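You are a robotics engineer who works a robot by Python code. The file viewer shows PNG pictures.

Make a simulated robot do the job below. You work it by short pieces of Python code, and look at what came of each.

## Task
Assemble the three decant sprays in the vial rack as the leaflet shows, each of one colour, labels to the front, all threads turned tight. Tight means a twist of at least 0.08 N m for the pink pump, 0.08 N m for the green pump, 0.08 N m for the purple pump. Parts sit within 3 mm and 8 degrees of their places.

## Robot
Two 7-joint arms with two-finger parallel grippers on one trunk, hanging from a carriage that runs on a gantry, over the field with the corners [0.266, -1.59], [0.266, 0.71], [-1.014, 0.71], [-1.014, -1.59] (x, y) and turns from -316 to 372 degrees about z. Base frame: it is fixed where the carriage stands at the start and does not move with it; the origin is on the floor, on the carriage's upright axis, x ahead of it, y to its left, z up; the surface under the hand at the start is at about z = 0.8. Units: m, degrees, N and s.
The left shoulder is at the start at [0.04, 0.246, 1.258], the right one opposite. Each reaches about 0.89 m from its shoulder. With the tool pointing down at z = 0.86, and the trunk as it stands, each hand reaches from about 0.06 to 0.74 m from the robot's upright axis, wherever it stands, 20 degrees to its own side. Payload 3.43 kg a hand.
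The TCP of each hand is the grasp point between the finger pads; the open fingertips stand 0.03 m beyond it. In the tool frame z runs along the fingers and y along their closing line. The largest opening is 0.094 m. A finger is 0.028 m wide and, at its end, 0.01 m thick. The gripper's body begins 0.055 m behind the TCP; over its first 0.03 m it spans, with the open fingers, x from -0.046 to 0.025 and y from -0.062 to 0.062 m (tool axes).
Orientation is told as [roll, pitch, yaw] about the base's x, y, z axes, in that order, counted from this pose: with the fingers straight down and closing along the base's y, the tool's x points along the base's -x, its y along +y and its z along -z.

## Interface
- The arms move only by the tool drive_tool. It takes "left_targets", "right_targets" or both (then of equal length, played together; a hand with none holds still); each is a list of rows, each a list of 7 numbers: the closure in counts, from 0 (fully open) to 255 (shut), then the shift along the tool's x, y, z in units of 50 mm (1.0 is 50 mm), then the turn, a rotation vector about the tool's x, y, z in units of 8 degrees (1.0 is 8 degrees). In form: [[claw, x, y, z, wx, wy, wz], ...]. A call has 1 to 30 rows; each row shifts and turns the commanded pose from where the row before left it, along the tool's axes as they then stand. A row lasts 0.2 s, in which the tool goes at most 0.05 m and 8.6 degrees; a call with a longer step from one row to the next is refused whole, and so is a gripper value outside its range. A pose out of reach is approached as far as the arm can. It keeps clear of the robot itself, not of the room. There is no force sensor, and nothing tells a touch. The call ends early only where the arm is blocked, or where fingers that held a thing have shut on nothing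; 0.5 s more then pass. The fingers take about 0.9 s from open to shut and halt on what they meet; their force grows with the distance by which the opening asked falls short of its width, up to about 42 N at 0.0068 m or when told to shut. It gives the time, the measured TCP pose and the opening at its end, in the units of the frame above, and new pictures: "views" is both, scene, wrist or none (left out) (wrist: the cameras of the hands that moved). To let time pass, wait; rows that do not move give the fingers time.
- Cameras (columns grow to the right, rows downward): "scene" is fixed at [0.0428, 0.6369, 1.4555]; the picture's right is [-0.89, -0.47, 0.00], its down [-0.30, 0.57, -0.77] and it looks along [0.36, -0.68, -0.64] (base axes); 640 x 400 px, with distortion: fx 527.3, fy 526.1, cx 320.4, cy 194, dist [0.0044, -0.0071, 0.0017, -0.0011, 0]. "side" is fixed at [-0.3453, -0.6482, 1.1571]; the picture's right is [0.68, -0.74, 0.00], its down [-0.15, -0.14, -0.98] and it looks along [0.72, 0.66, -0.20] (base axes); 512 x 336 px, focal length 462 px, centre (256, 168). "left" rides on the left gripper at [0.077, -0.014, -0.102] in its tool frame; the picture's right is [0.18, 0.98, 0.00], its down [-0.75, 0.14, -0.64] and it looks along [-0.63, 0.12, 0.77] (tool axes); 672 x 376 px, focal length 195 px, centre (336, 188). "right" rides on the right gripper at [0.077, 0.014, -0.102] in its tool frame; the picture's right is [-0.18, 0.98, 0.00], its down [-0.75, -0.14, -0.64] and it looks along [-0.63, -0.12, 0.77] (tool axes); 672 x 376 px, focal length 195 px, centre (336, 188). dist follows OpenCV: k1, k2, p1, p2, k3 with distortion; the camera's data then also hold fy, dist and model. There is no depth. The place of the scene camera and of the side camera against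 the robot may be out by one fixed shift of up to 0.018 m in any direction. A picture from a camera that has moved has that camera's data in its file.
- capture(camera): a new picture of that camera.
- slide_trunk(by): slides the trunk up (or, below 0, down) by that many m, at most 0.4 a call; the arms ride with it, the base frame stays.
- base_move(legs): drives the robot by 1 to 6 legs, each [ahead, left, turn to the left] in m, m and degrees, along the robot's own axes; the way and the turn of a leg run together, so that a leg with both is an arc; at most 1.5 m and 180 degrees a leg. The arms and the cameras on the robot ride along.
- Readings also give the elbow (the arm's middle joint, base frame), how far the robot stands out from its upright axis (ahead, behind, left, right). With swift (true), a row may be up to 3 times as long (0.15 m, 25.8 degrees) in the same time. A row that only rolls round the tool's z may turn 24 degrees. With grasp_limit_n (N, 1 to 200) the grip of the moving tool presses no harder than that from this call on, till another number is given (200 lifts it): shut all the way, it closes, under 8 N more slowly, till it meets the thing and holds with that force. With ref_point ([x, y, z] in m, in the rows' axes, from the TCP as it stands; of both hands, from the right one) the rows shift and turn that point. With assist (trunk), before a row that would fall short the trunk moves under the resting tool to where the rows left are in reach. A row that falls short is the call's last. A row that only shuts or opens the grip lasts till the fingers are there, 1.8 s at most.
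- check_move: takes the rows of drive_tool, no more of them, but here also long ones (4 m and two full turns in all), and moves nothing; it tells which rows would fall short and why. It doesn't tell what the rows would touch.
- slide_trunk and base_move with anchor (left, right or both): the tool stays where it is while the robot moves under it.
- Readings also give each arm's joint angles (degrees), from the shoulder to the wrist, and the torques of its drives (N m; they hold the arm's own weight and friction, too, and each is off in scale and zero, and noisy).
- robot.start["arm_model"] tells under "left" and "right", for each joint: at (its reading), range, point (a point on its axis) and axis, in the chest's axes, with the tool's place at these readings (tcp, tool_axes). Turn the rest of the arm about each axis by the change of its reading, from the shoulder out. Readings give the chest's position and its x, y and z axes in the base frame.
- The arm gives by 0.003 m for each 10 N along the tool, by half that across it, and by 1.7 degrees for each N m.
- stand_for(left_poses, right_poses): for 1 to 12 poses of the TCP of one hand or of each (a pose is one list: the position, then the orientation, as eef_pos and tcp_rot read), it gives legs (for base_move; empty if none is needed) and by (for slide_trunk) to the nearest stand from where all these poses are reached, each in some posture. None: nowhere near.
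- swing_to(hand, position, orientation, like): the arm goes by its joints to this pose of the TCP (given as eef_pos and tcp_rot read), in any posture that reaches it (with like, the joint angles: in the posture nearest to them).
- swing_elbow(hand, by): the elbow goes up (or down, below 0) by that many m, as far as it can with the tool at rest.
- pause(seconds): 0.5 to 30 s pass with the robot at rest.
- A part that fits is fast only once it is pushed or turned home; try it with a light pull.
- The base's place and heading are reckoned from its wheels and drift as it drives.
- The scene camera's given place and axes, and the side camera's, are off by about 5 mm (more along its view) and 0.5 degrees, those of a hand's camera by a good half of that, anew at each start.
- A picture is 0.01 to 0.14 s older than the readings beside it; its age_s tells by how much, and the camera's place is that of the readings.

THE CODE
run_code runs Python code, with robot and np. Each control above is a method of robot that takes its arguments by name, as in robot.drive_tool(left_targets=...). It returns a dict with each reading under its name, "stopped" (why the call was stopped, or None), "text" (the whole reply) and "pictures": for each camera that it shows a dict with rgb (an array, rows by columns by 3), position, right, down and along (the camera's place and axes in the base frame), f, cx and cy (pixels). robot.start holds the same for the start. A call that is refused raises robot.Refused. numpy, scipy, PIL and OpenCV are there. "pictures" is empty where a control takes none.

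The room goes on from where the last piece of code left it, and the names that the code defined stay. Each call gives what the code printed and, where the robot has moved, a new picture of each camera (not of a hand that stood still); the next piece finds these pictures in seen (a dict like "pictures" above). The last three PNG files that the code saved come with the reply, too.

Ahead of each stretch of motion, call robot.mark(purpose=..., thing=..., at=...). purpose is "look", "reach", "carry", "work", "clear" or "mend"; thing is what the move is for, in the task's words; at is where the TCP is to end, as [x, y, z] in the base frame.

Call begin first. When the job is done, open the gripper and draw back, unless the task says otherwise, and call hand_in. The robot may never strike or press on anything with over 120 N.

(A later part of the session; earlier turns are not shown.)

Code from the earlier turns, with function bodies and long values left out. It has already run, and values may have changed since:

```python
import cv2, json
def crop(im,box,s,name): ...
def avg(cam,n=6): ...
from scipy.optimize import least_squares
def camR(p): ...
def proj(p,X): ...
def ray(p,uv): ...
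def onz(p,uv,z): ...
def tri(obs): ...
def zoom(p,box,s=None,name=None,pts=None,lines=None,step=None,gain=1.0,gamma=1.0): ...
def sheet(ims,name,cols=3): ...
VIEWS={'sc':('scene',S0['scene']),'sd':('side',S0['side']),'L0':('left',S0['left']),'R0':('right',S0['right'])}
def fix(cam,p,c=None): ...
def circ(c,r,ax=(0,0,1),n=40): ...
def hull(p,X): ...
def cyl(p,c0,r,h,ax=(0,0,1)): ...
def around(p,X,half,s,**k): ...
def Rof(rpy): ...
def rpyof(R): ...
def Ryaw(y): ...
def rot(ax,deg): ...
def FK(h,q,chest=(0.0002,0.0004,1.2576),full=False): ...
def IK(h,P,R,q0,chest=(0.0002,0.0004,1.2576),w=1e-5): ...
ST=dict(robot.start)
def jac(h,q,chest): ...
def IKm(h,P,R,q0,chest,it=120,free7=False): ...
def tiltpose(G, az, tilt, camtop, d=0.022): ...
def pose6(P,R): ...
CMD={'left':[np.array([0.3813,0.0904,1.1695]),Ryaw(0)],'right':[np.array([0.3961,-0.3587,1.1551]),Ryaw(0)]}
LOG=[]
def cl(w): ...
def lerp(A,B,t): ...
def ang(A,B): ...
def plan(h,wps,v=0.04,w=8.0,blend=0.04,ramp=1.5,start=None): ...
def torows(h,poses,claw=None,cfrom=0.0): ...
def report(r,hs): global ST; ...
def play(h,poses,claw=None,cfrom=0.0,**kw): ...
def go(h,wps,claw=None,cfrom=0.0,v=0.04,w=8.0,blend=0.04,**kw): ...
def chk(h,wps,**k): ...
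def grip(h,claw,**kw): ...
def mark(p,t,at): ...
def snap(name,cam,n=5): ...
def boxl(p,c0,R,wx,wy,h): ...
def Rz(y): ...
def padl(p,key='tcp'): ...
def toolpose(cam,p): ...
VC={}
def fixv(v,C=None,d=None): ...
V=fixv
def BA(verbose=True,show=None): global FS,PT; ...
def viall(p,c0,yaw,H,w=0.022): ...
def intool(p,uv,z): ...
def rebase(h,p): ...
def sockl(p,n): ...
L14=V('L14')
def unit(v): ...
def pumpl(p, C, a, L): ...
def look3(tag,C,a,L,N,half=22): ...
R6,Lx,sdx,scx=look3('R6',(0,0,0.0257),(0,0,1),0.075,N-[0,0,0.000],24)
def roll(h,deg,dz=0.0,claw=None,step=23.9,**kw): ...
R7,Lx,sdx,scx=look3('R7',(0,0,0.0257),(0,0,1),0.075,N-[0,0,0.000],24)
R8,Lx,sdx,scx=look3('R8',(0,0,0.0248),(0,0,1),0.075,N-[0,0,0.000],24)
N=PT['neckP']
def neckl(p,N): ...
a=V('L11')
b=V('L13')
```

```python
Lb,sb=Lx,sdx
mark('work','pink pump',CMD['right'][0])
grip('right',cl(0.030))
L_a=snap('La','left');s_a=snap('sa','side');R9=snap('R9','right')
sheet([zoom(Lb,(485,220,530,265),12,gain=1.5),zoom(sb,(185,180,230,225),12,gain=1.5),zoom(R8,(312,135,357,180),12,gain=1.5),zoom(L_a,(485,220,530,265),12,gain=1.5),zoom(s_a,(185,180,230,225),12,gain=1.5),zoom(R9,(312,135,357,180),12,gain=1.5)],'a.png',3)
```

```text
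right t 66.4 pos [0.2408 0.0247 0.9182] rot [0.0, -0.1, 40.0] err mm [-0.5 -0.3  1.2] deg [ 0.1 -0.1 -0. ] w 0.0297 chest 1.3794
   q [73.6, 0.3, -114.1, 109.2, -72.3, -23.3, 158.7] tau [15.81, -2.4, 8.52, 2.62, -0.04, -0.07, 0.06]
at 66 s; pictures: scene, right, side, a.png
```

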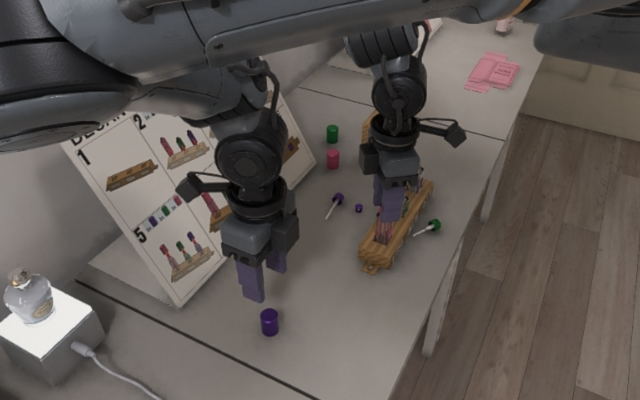

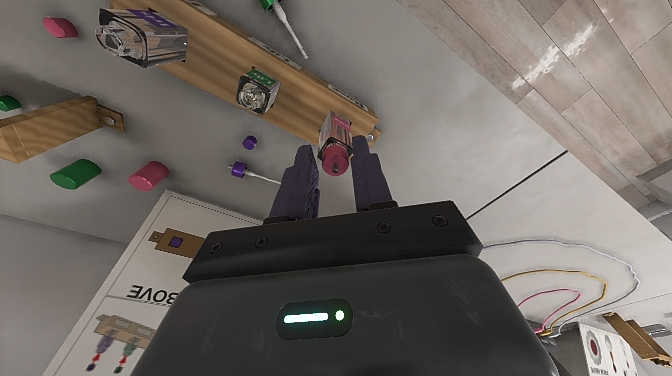

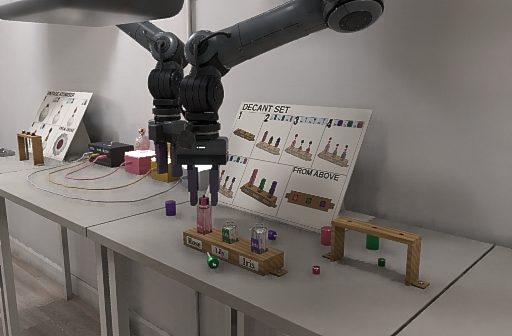

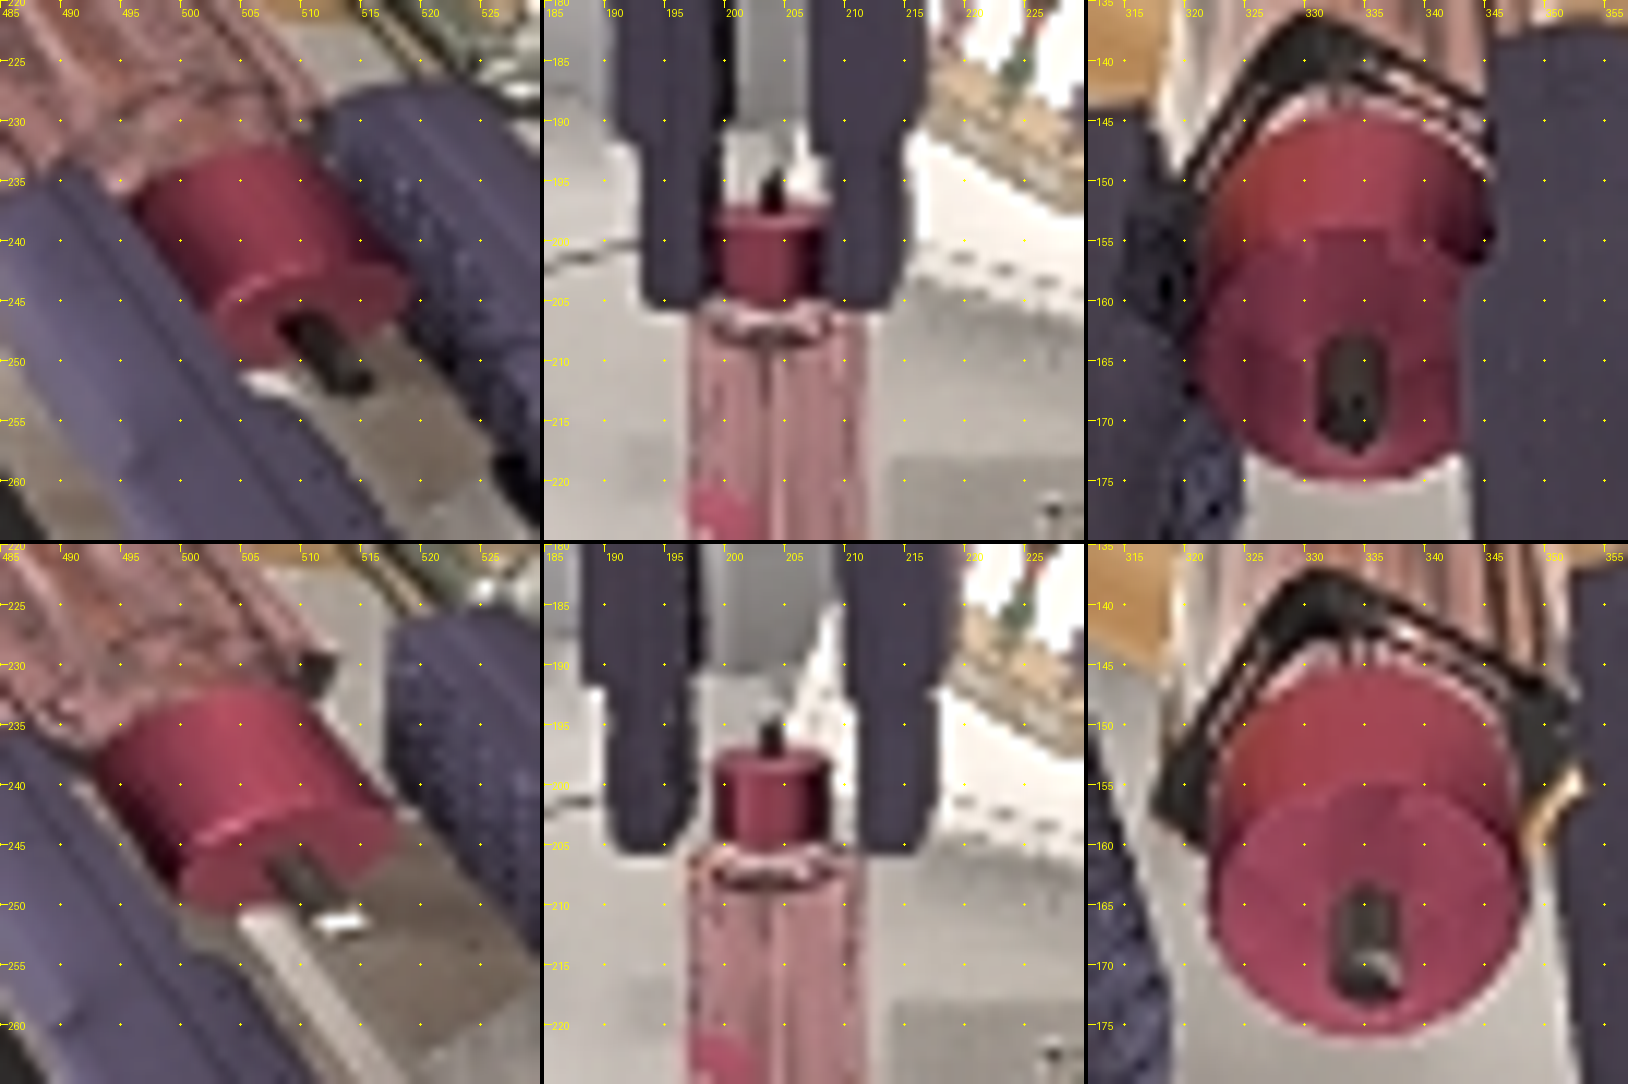

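```python
from scipy.ndimage import map_coordinates, gaussian_filter
def chroma(p,col):
    im=p['rgb'].astype(float);r,g,b=im[...,0],im[...,1],im[...,2]
    return {'pink':(r-g)+0.5*(b-g),'green':g-(r+b)/2,'purple':(b-g)+0.5*(r-g),'G':-g}[col]
def resamp(H,ds=1.0):
    s=np.r_[0,np.cumsum(np.linalg.norm(np.diff(H,axis=0),axis=1))];t=np.arange(0,s[-1],ds)
    Q=np.c_[np.interp(t,s,H[:,0]),np.interp(t,s,H[:,1])];d=np.roll(Q,-1,0)-np.roll(Q,1,0);n=np.c_[d[:,1],-d[:,0]];n/=np.linalg.norm(n,axis=1)[:,None]
    n*=np.sign(((Q-Q.mean(0))*n).sum(1))[:,None];return Q,n
def fitcyl(views,C,r,h,col,ax=(0,0,1),fixz=False,rng=2.5,name=None,half=22,minfrac=0.35):
    # C: centre of the cylinder
    C=np.array(C,float);ax=unit(ax);F=[chroma(p,col) for p in views]
    for it in range(4):
        A=[];b=[];used=[]
        for p,f in zip(views,F):
            Q,n=resamp(cyl(p,C-ax*h/2,r,h,ax));ts=np.arange(-rng,rng+.01,0.1) if it<2 else np.arange(-1.5,1.51,0.1)
            S=lambda o:map_coordinates(f,[Q[:,1,None]+n[:,1,None]*(ts+o)-.5,Q[:,0,None]+n[:,0,None]*(ts+o)-.5],order=1)
            g=S(-0.8)+S(-0.4)-S(0.4)-S(0.8);k=g.argmax(1);gm=g.max(1);ok=(k>0)&(k<len(ts)-1)&(gm>minfrac*np.percentile(gm,85))
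            J=np.array([(proj(p,C+d*1e-4)-proj(p,C))[0]/1e-4 for d in np.eye(3)]).T
            A.append(n[ok]@J);b.append(ts[k[ok]]);used.append(Q[ok]+n[ok]*ts[k[ok],None])
        A=np.vstack(A);b=np.concatenate(b)
        if fixz: A=A[:,:2]
        s=least_squares(lambda x:A@x*1e-3-b,np.zeros(A.shape[1]),loss='cauchy',f_scale=0.3);C[:A.shape[1]]+=s.x*1e-3
    if name: sheet([around(p,C,half,int(490/2/half),gain=1.4,lines=[cyl(p,C-ax*h/2,r,h,ax)]) for p in views],name,4)
    return C
def snapL(name='Lx'):
    snap(name,'left');VC[name]=VC['L14'];VIEWS[name][1]['tp']=VIEWS['L14'][1]['tp'];return V(name)
Lx=snapL()
print(fitcyl([Lx,s_a,R9],(0.241,0.025,0.893),0.0096,0.013,'G',name='a.png'))
print(fitcyl([Lx,s_a],(0.241,0.025,0.893),0.0096,0.013,'G'))
print(fitcyl([Lx,s_a,R9],(0.241,0.025,0.893),0.0096,0.013,'pink'))
# has the waiting left camera shifted?
def shift(a,b,box):
    A=a['rgb'][box[1]:box[3],box[0]:box[2]].astype(np.float32).mean(2);B=b['rgb'][box[1]:box[3],box[0]:box[2]].astype(np.float32).mean(2)
    A=A-gaussian_filter(A,3);B=B-gaussian_filter(B,3)
    return cv2.findTransformECC(A,B,np.eye(2,3,dtype=np.float32),cv2.MOTION_TRANSLATION)[1][:,2]
print(shift(L14,Lx,(535,115,640,200)),shift(L14,Lx,(315,90,360,140)))
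```

```text
[0.2406 0.0258 0.8929]
[0.2407 0.0255 0.8928]
[0.2404 0.0257 0.893 ]
[-0.3953  0.4825] [-0.1252  0.5519]
at 66 s; pictures: a.png
```

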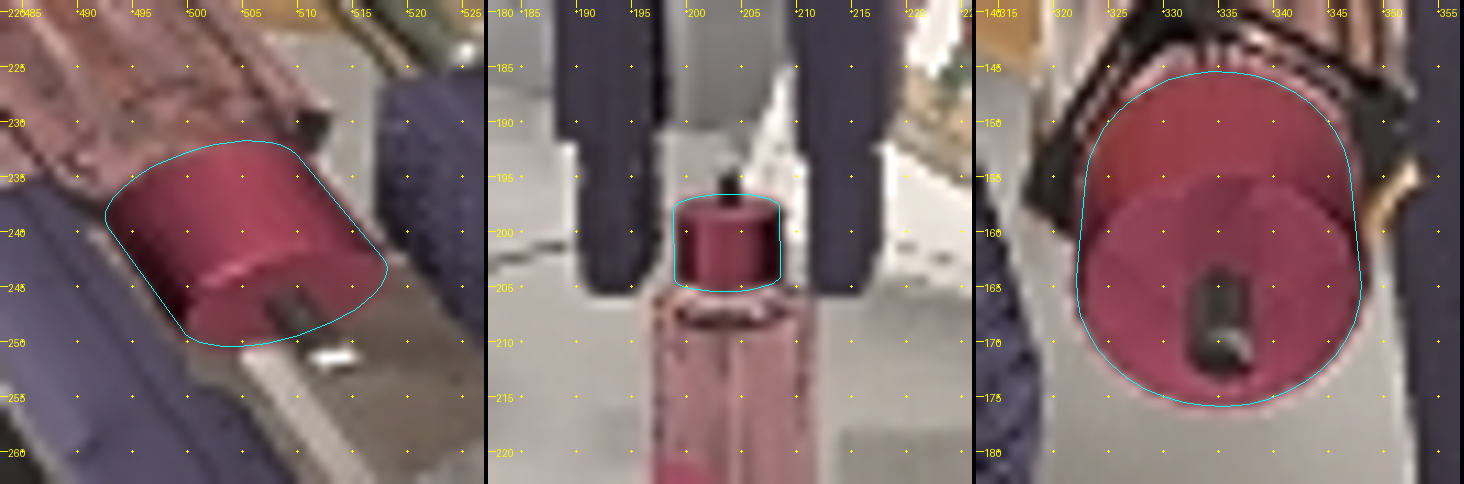

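```python
def snapL(name='Lx',box=(425,165,470,195)):
    snap(name,'left');VC[name]=VC['L14'];p=VIEWS[name][1];p['tp']=VIEWS['L14'][1]['tp']
    try:
        s=shift(VIEWS['L14'][1],p,box)
        if np.abs(s).max()<3: p['cx']+=float(s[0]);p['cy']+=float(s[1])
        print('left shift',s.round(2))
    except Exception as e: print('no shift')
    return V(name)
mark('work','pink pump',CMD['right'][0]-[0,0,0.002])
roll('right',-320,0)
grip('right',255,grasp_limit_n=12)
roll('right',140,-0.0015)
R10=snap('R10','right');Lx=snapL();sdx=snap('sdx','side')
print(fitcyl([Lx,sdx,R10],(0.241,0.025,0.8925),0.0096,0.013,'pink',name='a.png'),R10['tcp'][0])
zoom(R10,(295,100,375,190),8,'b.png',gain=1.4,lines=sockl(R10,'pink'))
```

```text
right t 69.7 pos [0.2407 0.0243 0.9179] rot [-0.1, 0.1, 0.1] err mm [-0.6 -0.7  0.9] deg [-0.1  0.1  0.1] w 0.0297 chest 1.3791
   q [88.9, -9.5, -128.8, 111.3, -53.7, -14.2, -153.5] tau [16.32, -0.04, 7.68, 1.05, -0.09, 0.0, 0.09]
right t 70.9 pos [0.2412 0.024  0.9184] rot [-0.1, 0.1, 0.1] err mm [-0.1 -1.   1.4] deg [-0.1  0.1  0.1] w 0.0196 chest 1.3792
   q [89.0, -9.4, -128.7, 111.5, -53.8, -14.1, -153.5] tau [15.61, 0.24, 7.54, 1.42, 0.0, -0.08, 0.04]
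right t 72.6 pos [0.2409 0.0262 0.918 ] rot [-0.3, -0.1, -140.2] err mm [-0.4  1.2  2.5] deg [ 0.2  0.3 -0.2] w 0.0193 chest 1.3785
   q [74.8, 0.0, -115.1, 109.4, -70.8, -22.3, -20.8] tau [15.04, -0.63, 7.31, 2.22, -0.34, -0.23, 0.09]
left shift [-0.21  0.42]
[0.2411 0.026  0.8924] [0.2408 0.0257 0.9175]
at 73 s; pictures: scene, right, side, a.png, b.png
```

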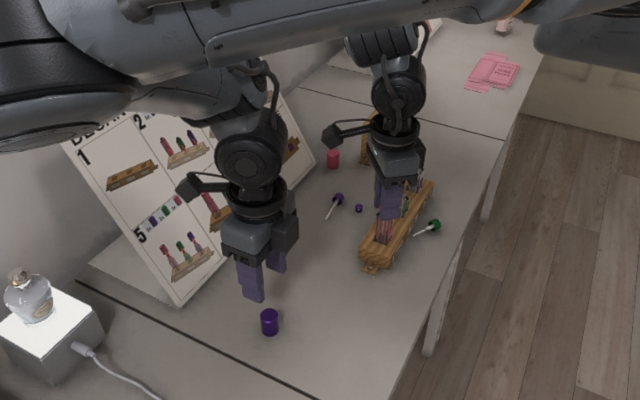

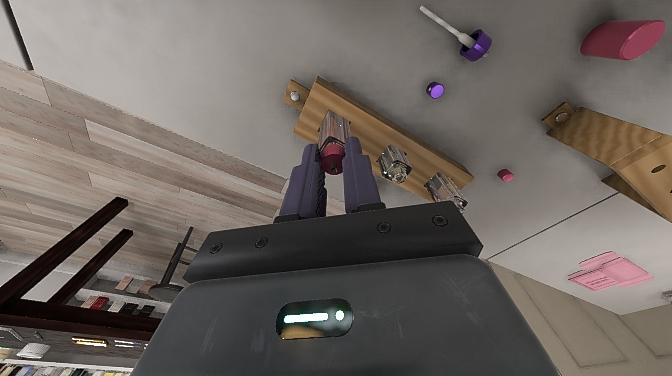

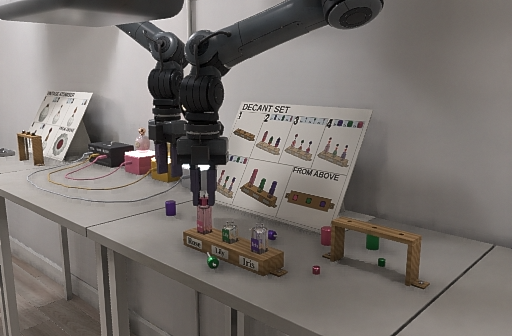

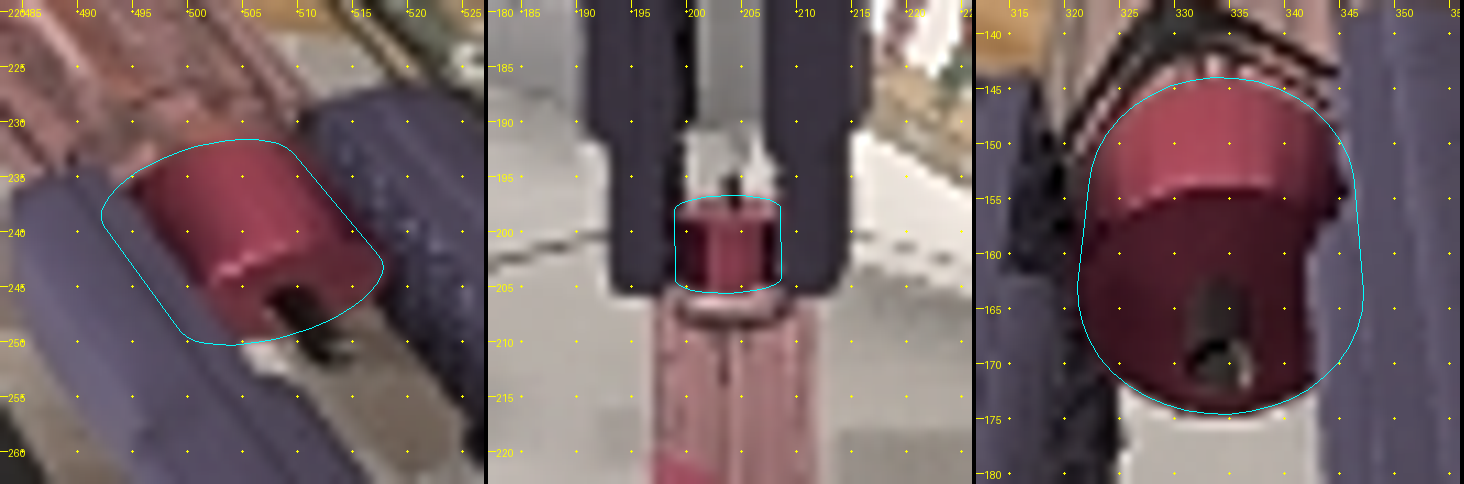

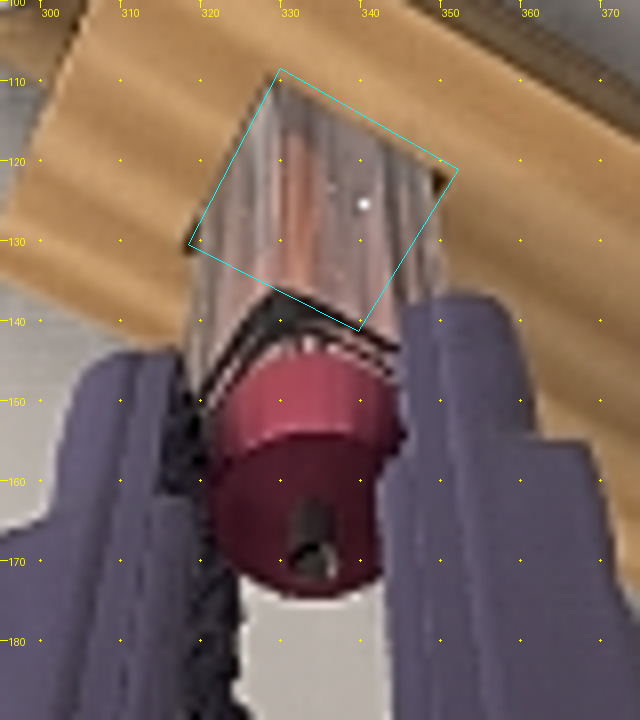

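```python
Lb,sb=Lx,sdx
roll('right',180,-0.0005,grasp_limit_n=20)
R11=snap('R11','right');Lx=snapL();sdx=snap('sdx','side')
print(fitcyl([Lx,sdx,R11],(0.241,0.025,0.8922),0.0096,0.013,'pink',name='a.png'),R11['tcp'][0])
sheet([zoom(p,(305,105,360,180),12,gain=1.4) for p in(R8,R10,R11)],'b.png',3)
```

```text
right t 74.5 pos [0.241  0.0253 0.9169] rot [0.2, 0.2, 39.8] err mm [-0.3  0.3  1.9] deg [ 0.   0.3 -0.2] w 0.0194 chest 1.3782
   q [71.6, 1.2, -112.1, 108.5, -74.4, -24.2, 157.7] tau [15.37, -1.92, 7.27, 1.85, -0.39, -0.15, 0.11]
left shift [-0.34  0.35]
[0.2403 0.025  0.8906] [0.2404 0.0254 0.9158]
at 75 s; pictures: scene, right, side, a.png, b.png
```

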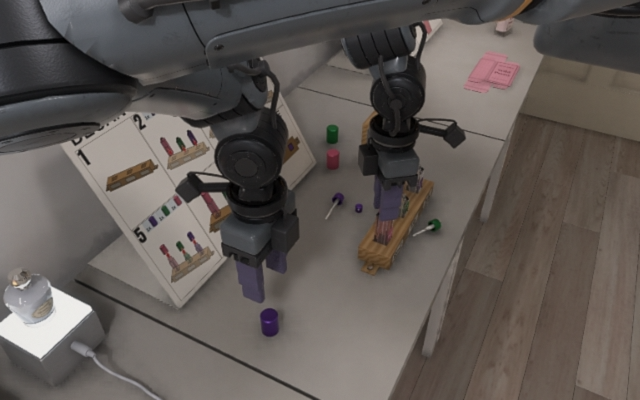

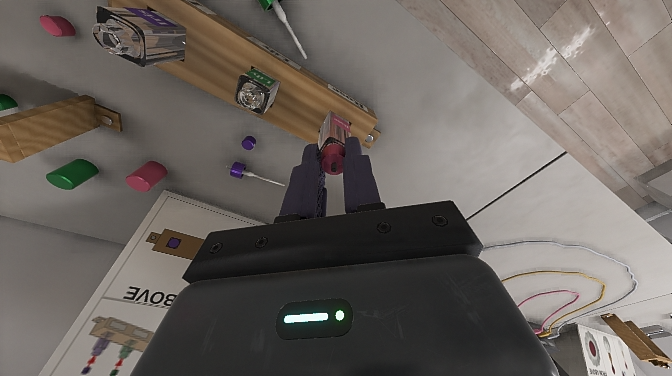

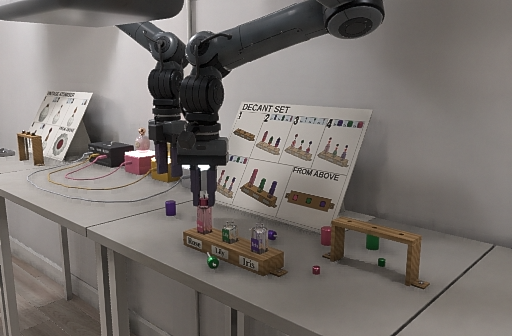

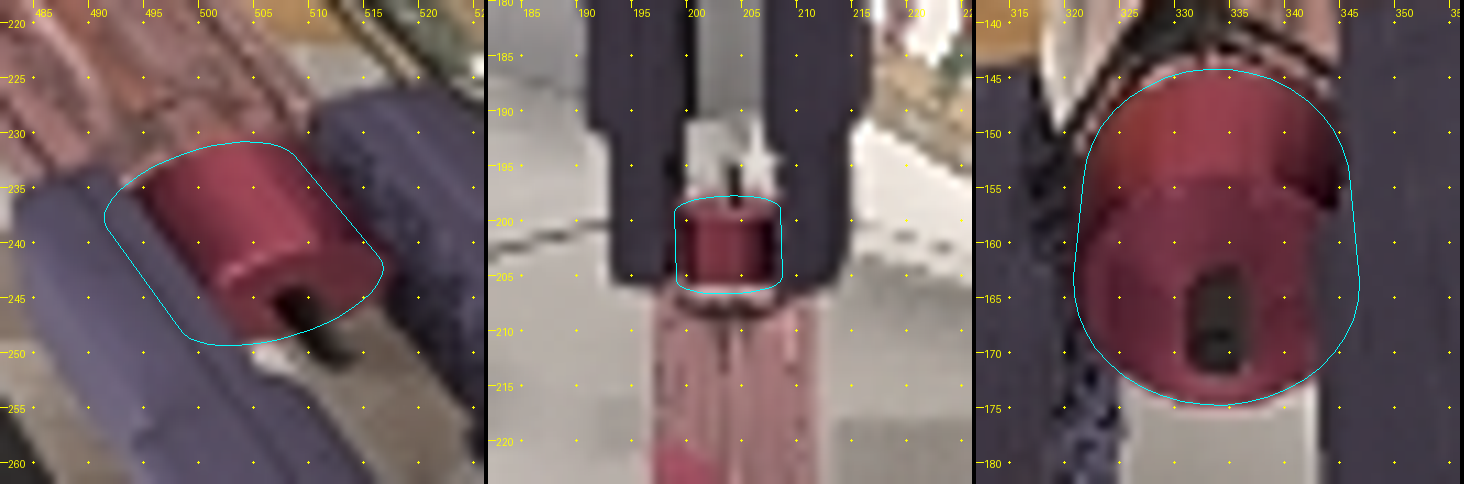

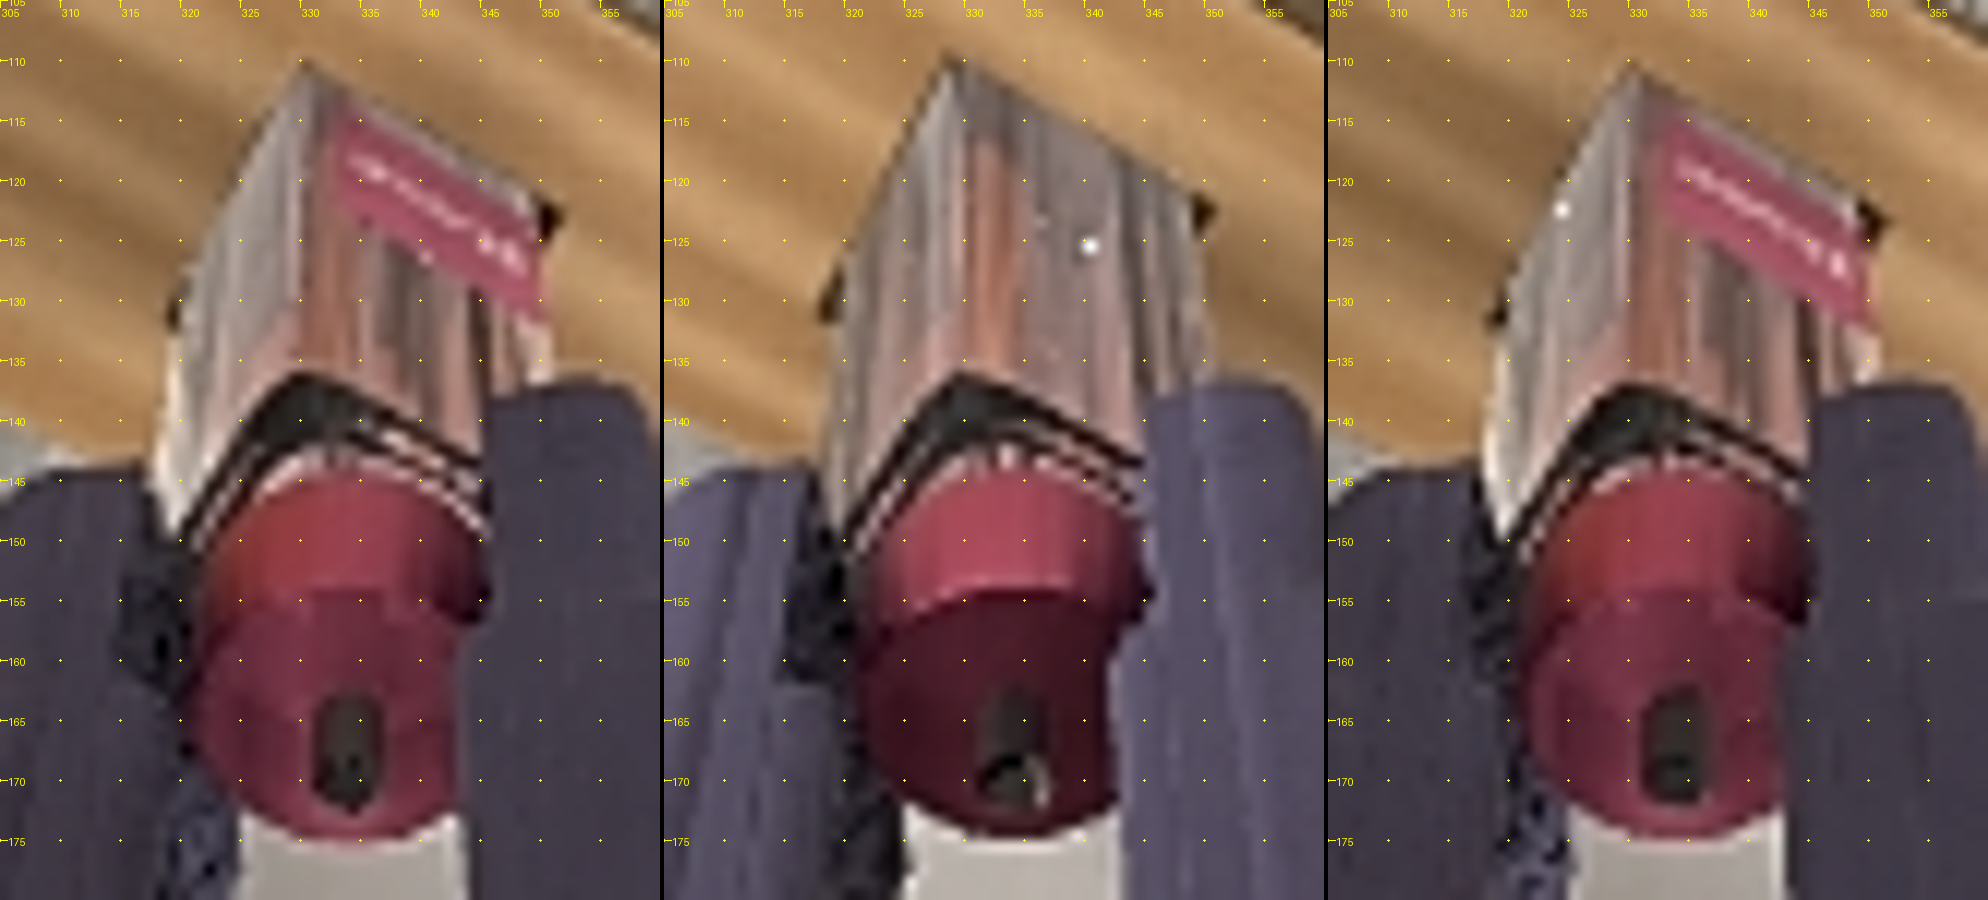

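```python
grip('right',cl(0.030))
roll('right',-320,0)
grip('right',255,grasp_limit_n=20)
for k in range(2):
    roll('right',70,-0.0003)
    if ST['right_joint torques'][6]>0.17: break
R12=snap('R12','right');Lx=snapL();sdx=snap('sdx','side')
print(fitcyl([Lx,sdx,R12],(0.241,0.025,0.8905),0.0096,0.013,'pink',name='a.png'),R12['tcp'][0])
sheet([zoom(p,(305,105,360,180),12,gain=1.4) for p in(R10,R11,R12)],'b.png',3)
```

```text
right t 75.5 pos [0.2423 0.0242 0.9154] rot [0.0, -0.1, 39.6] err mm [ 1.  -0.8  0.4] deg [ 0.1 -0.1 -0.4] w 0.0302 chest 1.3781
   q [71.6, 1.4, -112.3, 108.8, -74.2, -24.8, 157.9] tau [15.93, -2.57, 8.29, 2.66, -0.06, -0.08, 0.0]
right t 78.9 pos [0.2403 0.0237 0.9166] rot [0.0, -0.1, 0.1] err mm [-1.  -1.3  1.6] deg [ 0.  -0.1  0.1] w 0.0286 chest 1.3785
   q [89.5, -10.0, -129.3, 111.5, -52.9, -14.1, -153.1] tau [15.94, 0.63, 7.79, 1.33, -0.06, 0.02, 0.08]
right t 80.3 pos [0.2404 0.0233 0.9165] rot [0.0, -0.1, 0.1] err mm [-0.9 -1.7  1.5] deg [ 0.  -0.1  0.1] w 0.0198 chest 1.3785
   q [89.4, -9.9, -129.4, 111.6, -52.8, -14.1, -153.2] tau [16.52, 0.8, 7.28, 1.63, 0.07, -0.12, 0.02]
right t 81.3 pos [0.2407 0.0238 0.9163] rot [0.0, 0.3, -69.7] err mm [-0.6 -1.2  1.6] deg [0.3 0.1 0.3] w 0.0197 chest 1.3785
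   q [80.6, -3.3, -121.1, 110.2, -63.6, -19.0, -88.7] tau [15.9, 0.17, 7.84, 1.36, -0.53, -0.1, 0.13]
right t 82.5 pos [0.242  0.0257 0.9159] rot [-0.3, 0.0, -140.0] err mm [0.7 0.7 1.5] deg [0.2 0.2 0. ] w 0.0191 chest 1.3784
   q [75.6, -0.5, -116.2, 109.2, -69.5, -21.8, -21.0] tau [15.95, -0.72, 6.74, 1.82, -0.39, -0.25, 0.26]
left shift [0.02 0.44]
[0.2418 0.0257 0.8911] [0.2417 0.0255 0.9154]
at 83 s; pictures: scene, right, side, a.png, b.png
```

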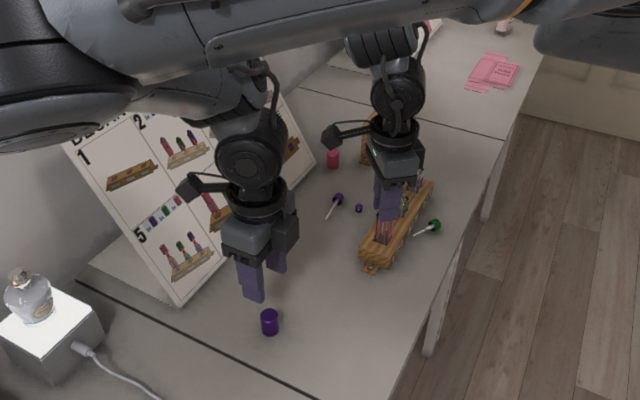

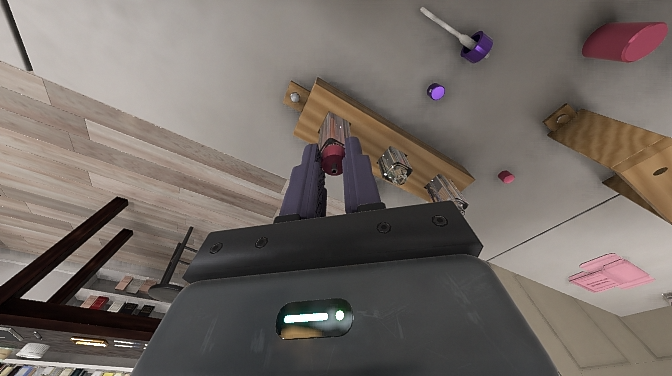

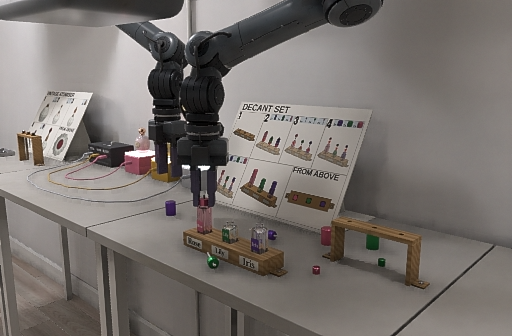

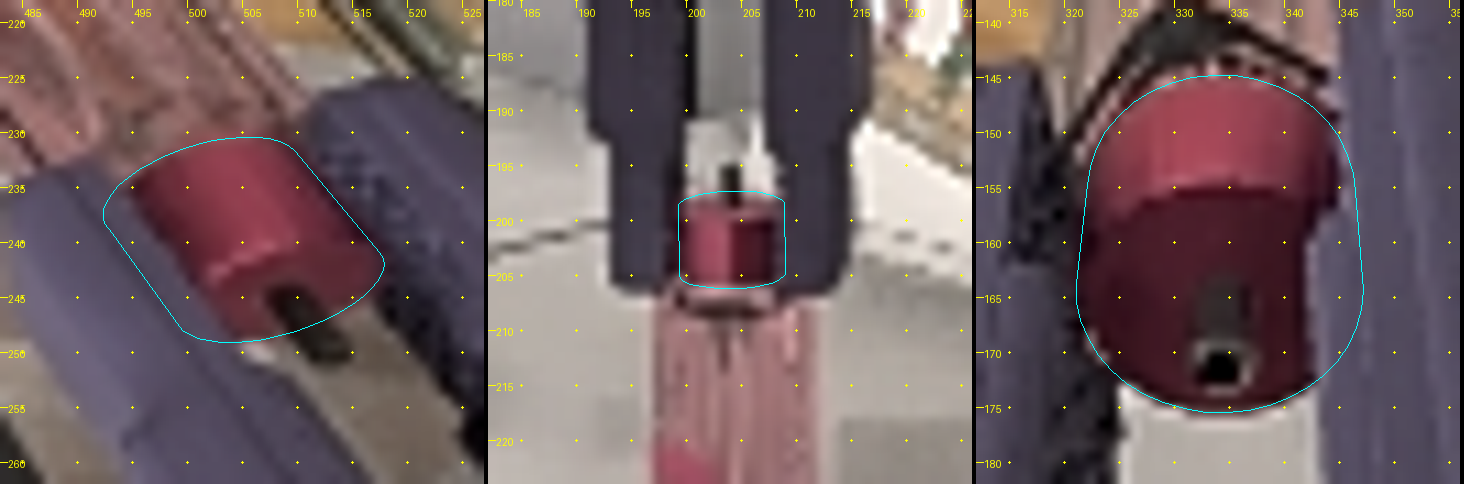

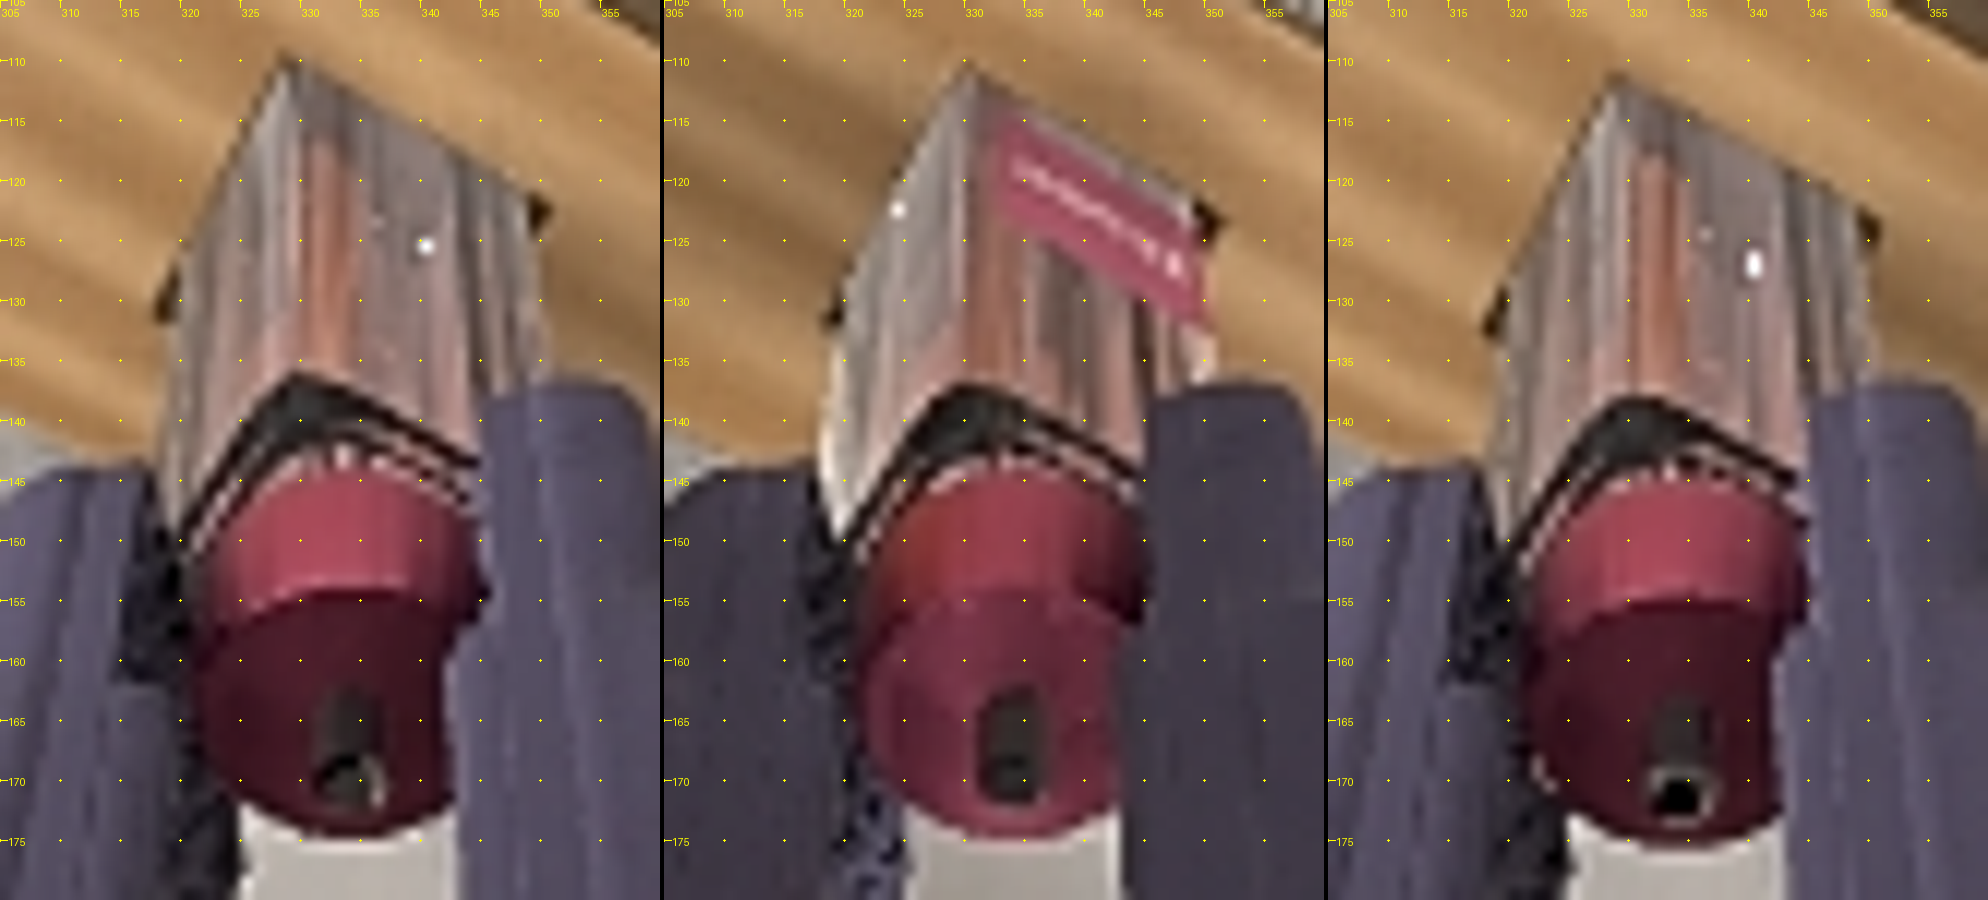

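```python
roll('right',20,0,step=10)
```

```text
right t 83.5 pos [0.24   0.0255 0.9156] rot [-0.1, -0.1, -159.8] err mm [-1.3  0.5  1.2] deg [0.1 0.1 0.2] w 0.0193 chest 1.3786
   q [74.6, -0.2, -115.3, 109.1, -70.8, -22.6, -1.1] tau [15.94, -0.27, 7.79, 1.03, -0.27, -0.46, 0.14]
at 83 s; pictures: scene, right, side
```

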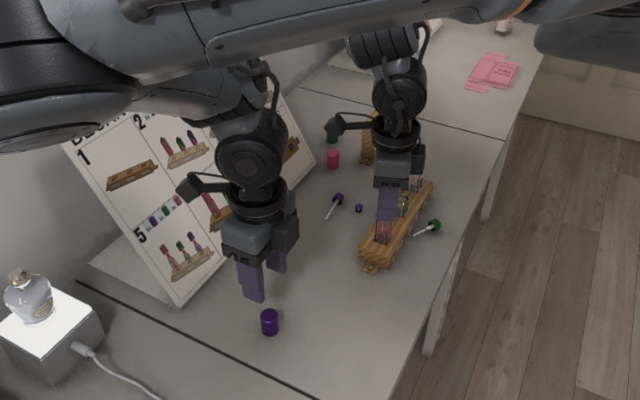

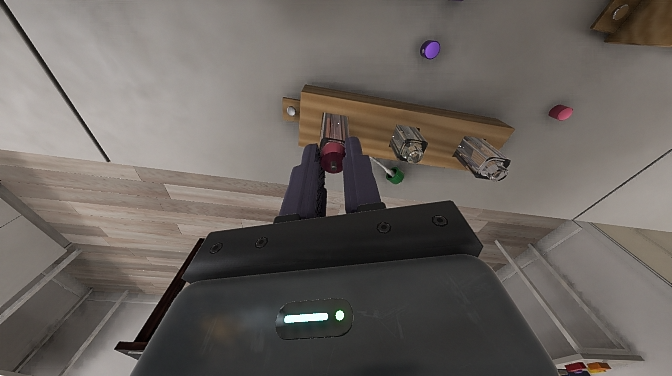

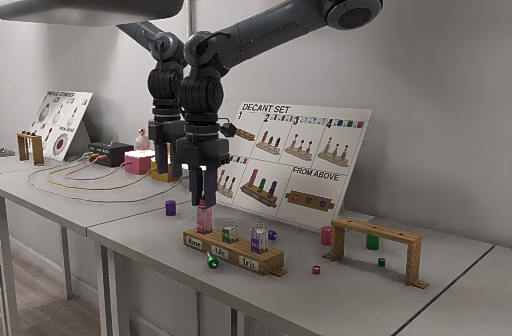

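```python
R13=snap('R13','right');Lx=snapL();sdx=snap('sdx','side')
print(fitcyl([Lx,sdx,R13],(0.241,0.025,0.8905),0.0096,0.013,'pink',name='a.png'),R13['tcp'][0])
sheet([zoom(p,(305,105,360,180),12,gain=1.4) for p in(R7,R12,R13)],'b.png',3)
for l in LOG[-14:]: print(l['time'],l['right_tcp_rot'],l['right_joint torques'][4:],l['right_gripper_width'])
```

```text
left shift [0.05 0.3 ]
[0.2421 0.026  0.8912] [0.2399 0.0251 0.9153]
61.8 [0.0, 0.0, -0.3] [0.09, 0.03, 0.03] 0.0197
63.8 [0.3, -0.1, -160.0] [-0.31, -0.18, 0.03] 0.0197
65.7 [0.0, -0.1, 40.0] [-0.16, -0.07, 0.1] 0.0197
66.4 [0.0, -0.1, 40.0] [-0.04, -0.07, 0.06] 0.0297
69.7 [-0.1, 0.1, 0.1] [-0.09, 0.0, 0.09] 0.0297
70.9 [-0.1, 0.1, 0.1] [0.0, -0.08, 0.04] 0.0196
72.6 [-0.3, -0.1, -140.2] [-0.34, -0.23, 0.09] 0.0193
74.5 [0.2, 0.2, 39.8] [-0.39, -0.15, 0.11] 0.0194
75.5 [0.0, -0.1, 39.6] [-0.06, -0.08, 0.0] 0.0302
78.9 [0.0, -0.1, 0.1] [-0.06, 0.02, 0.08] 0.0286
80.3 [0.0, -0.1, 0.1] [0.07, -0.12, 0.02] 0.0198
81.3 [0.0, 0.3, -69.7] [-0.53, -0.1, 0.13] 0.0197
82.5 [-0.3, 0.0, -140.0] [-0.39, -0.25, 0.26] 0.0191
83.5 [-0.1, -0.1, -159.8] [-0.27, -0.46, 0.14] 0.0193
at 83 s; pictures: a.png, b.png
```

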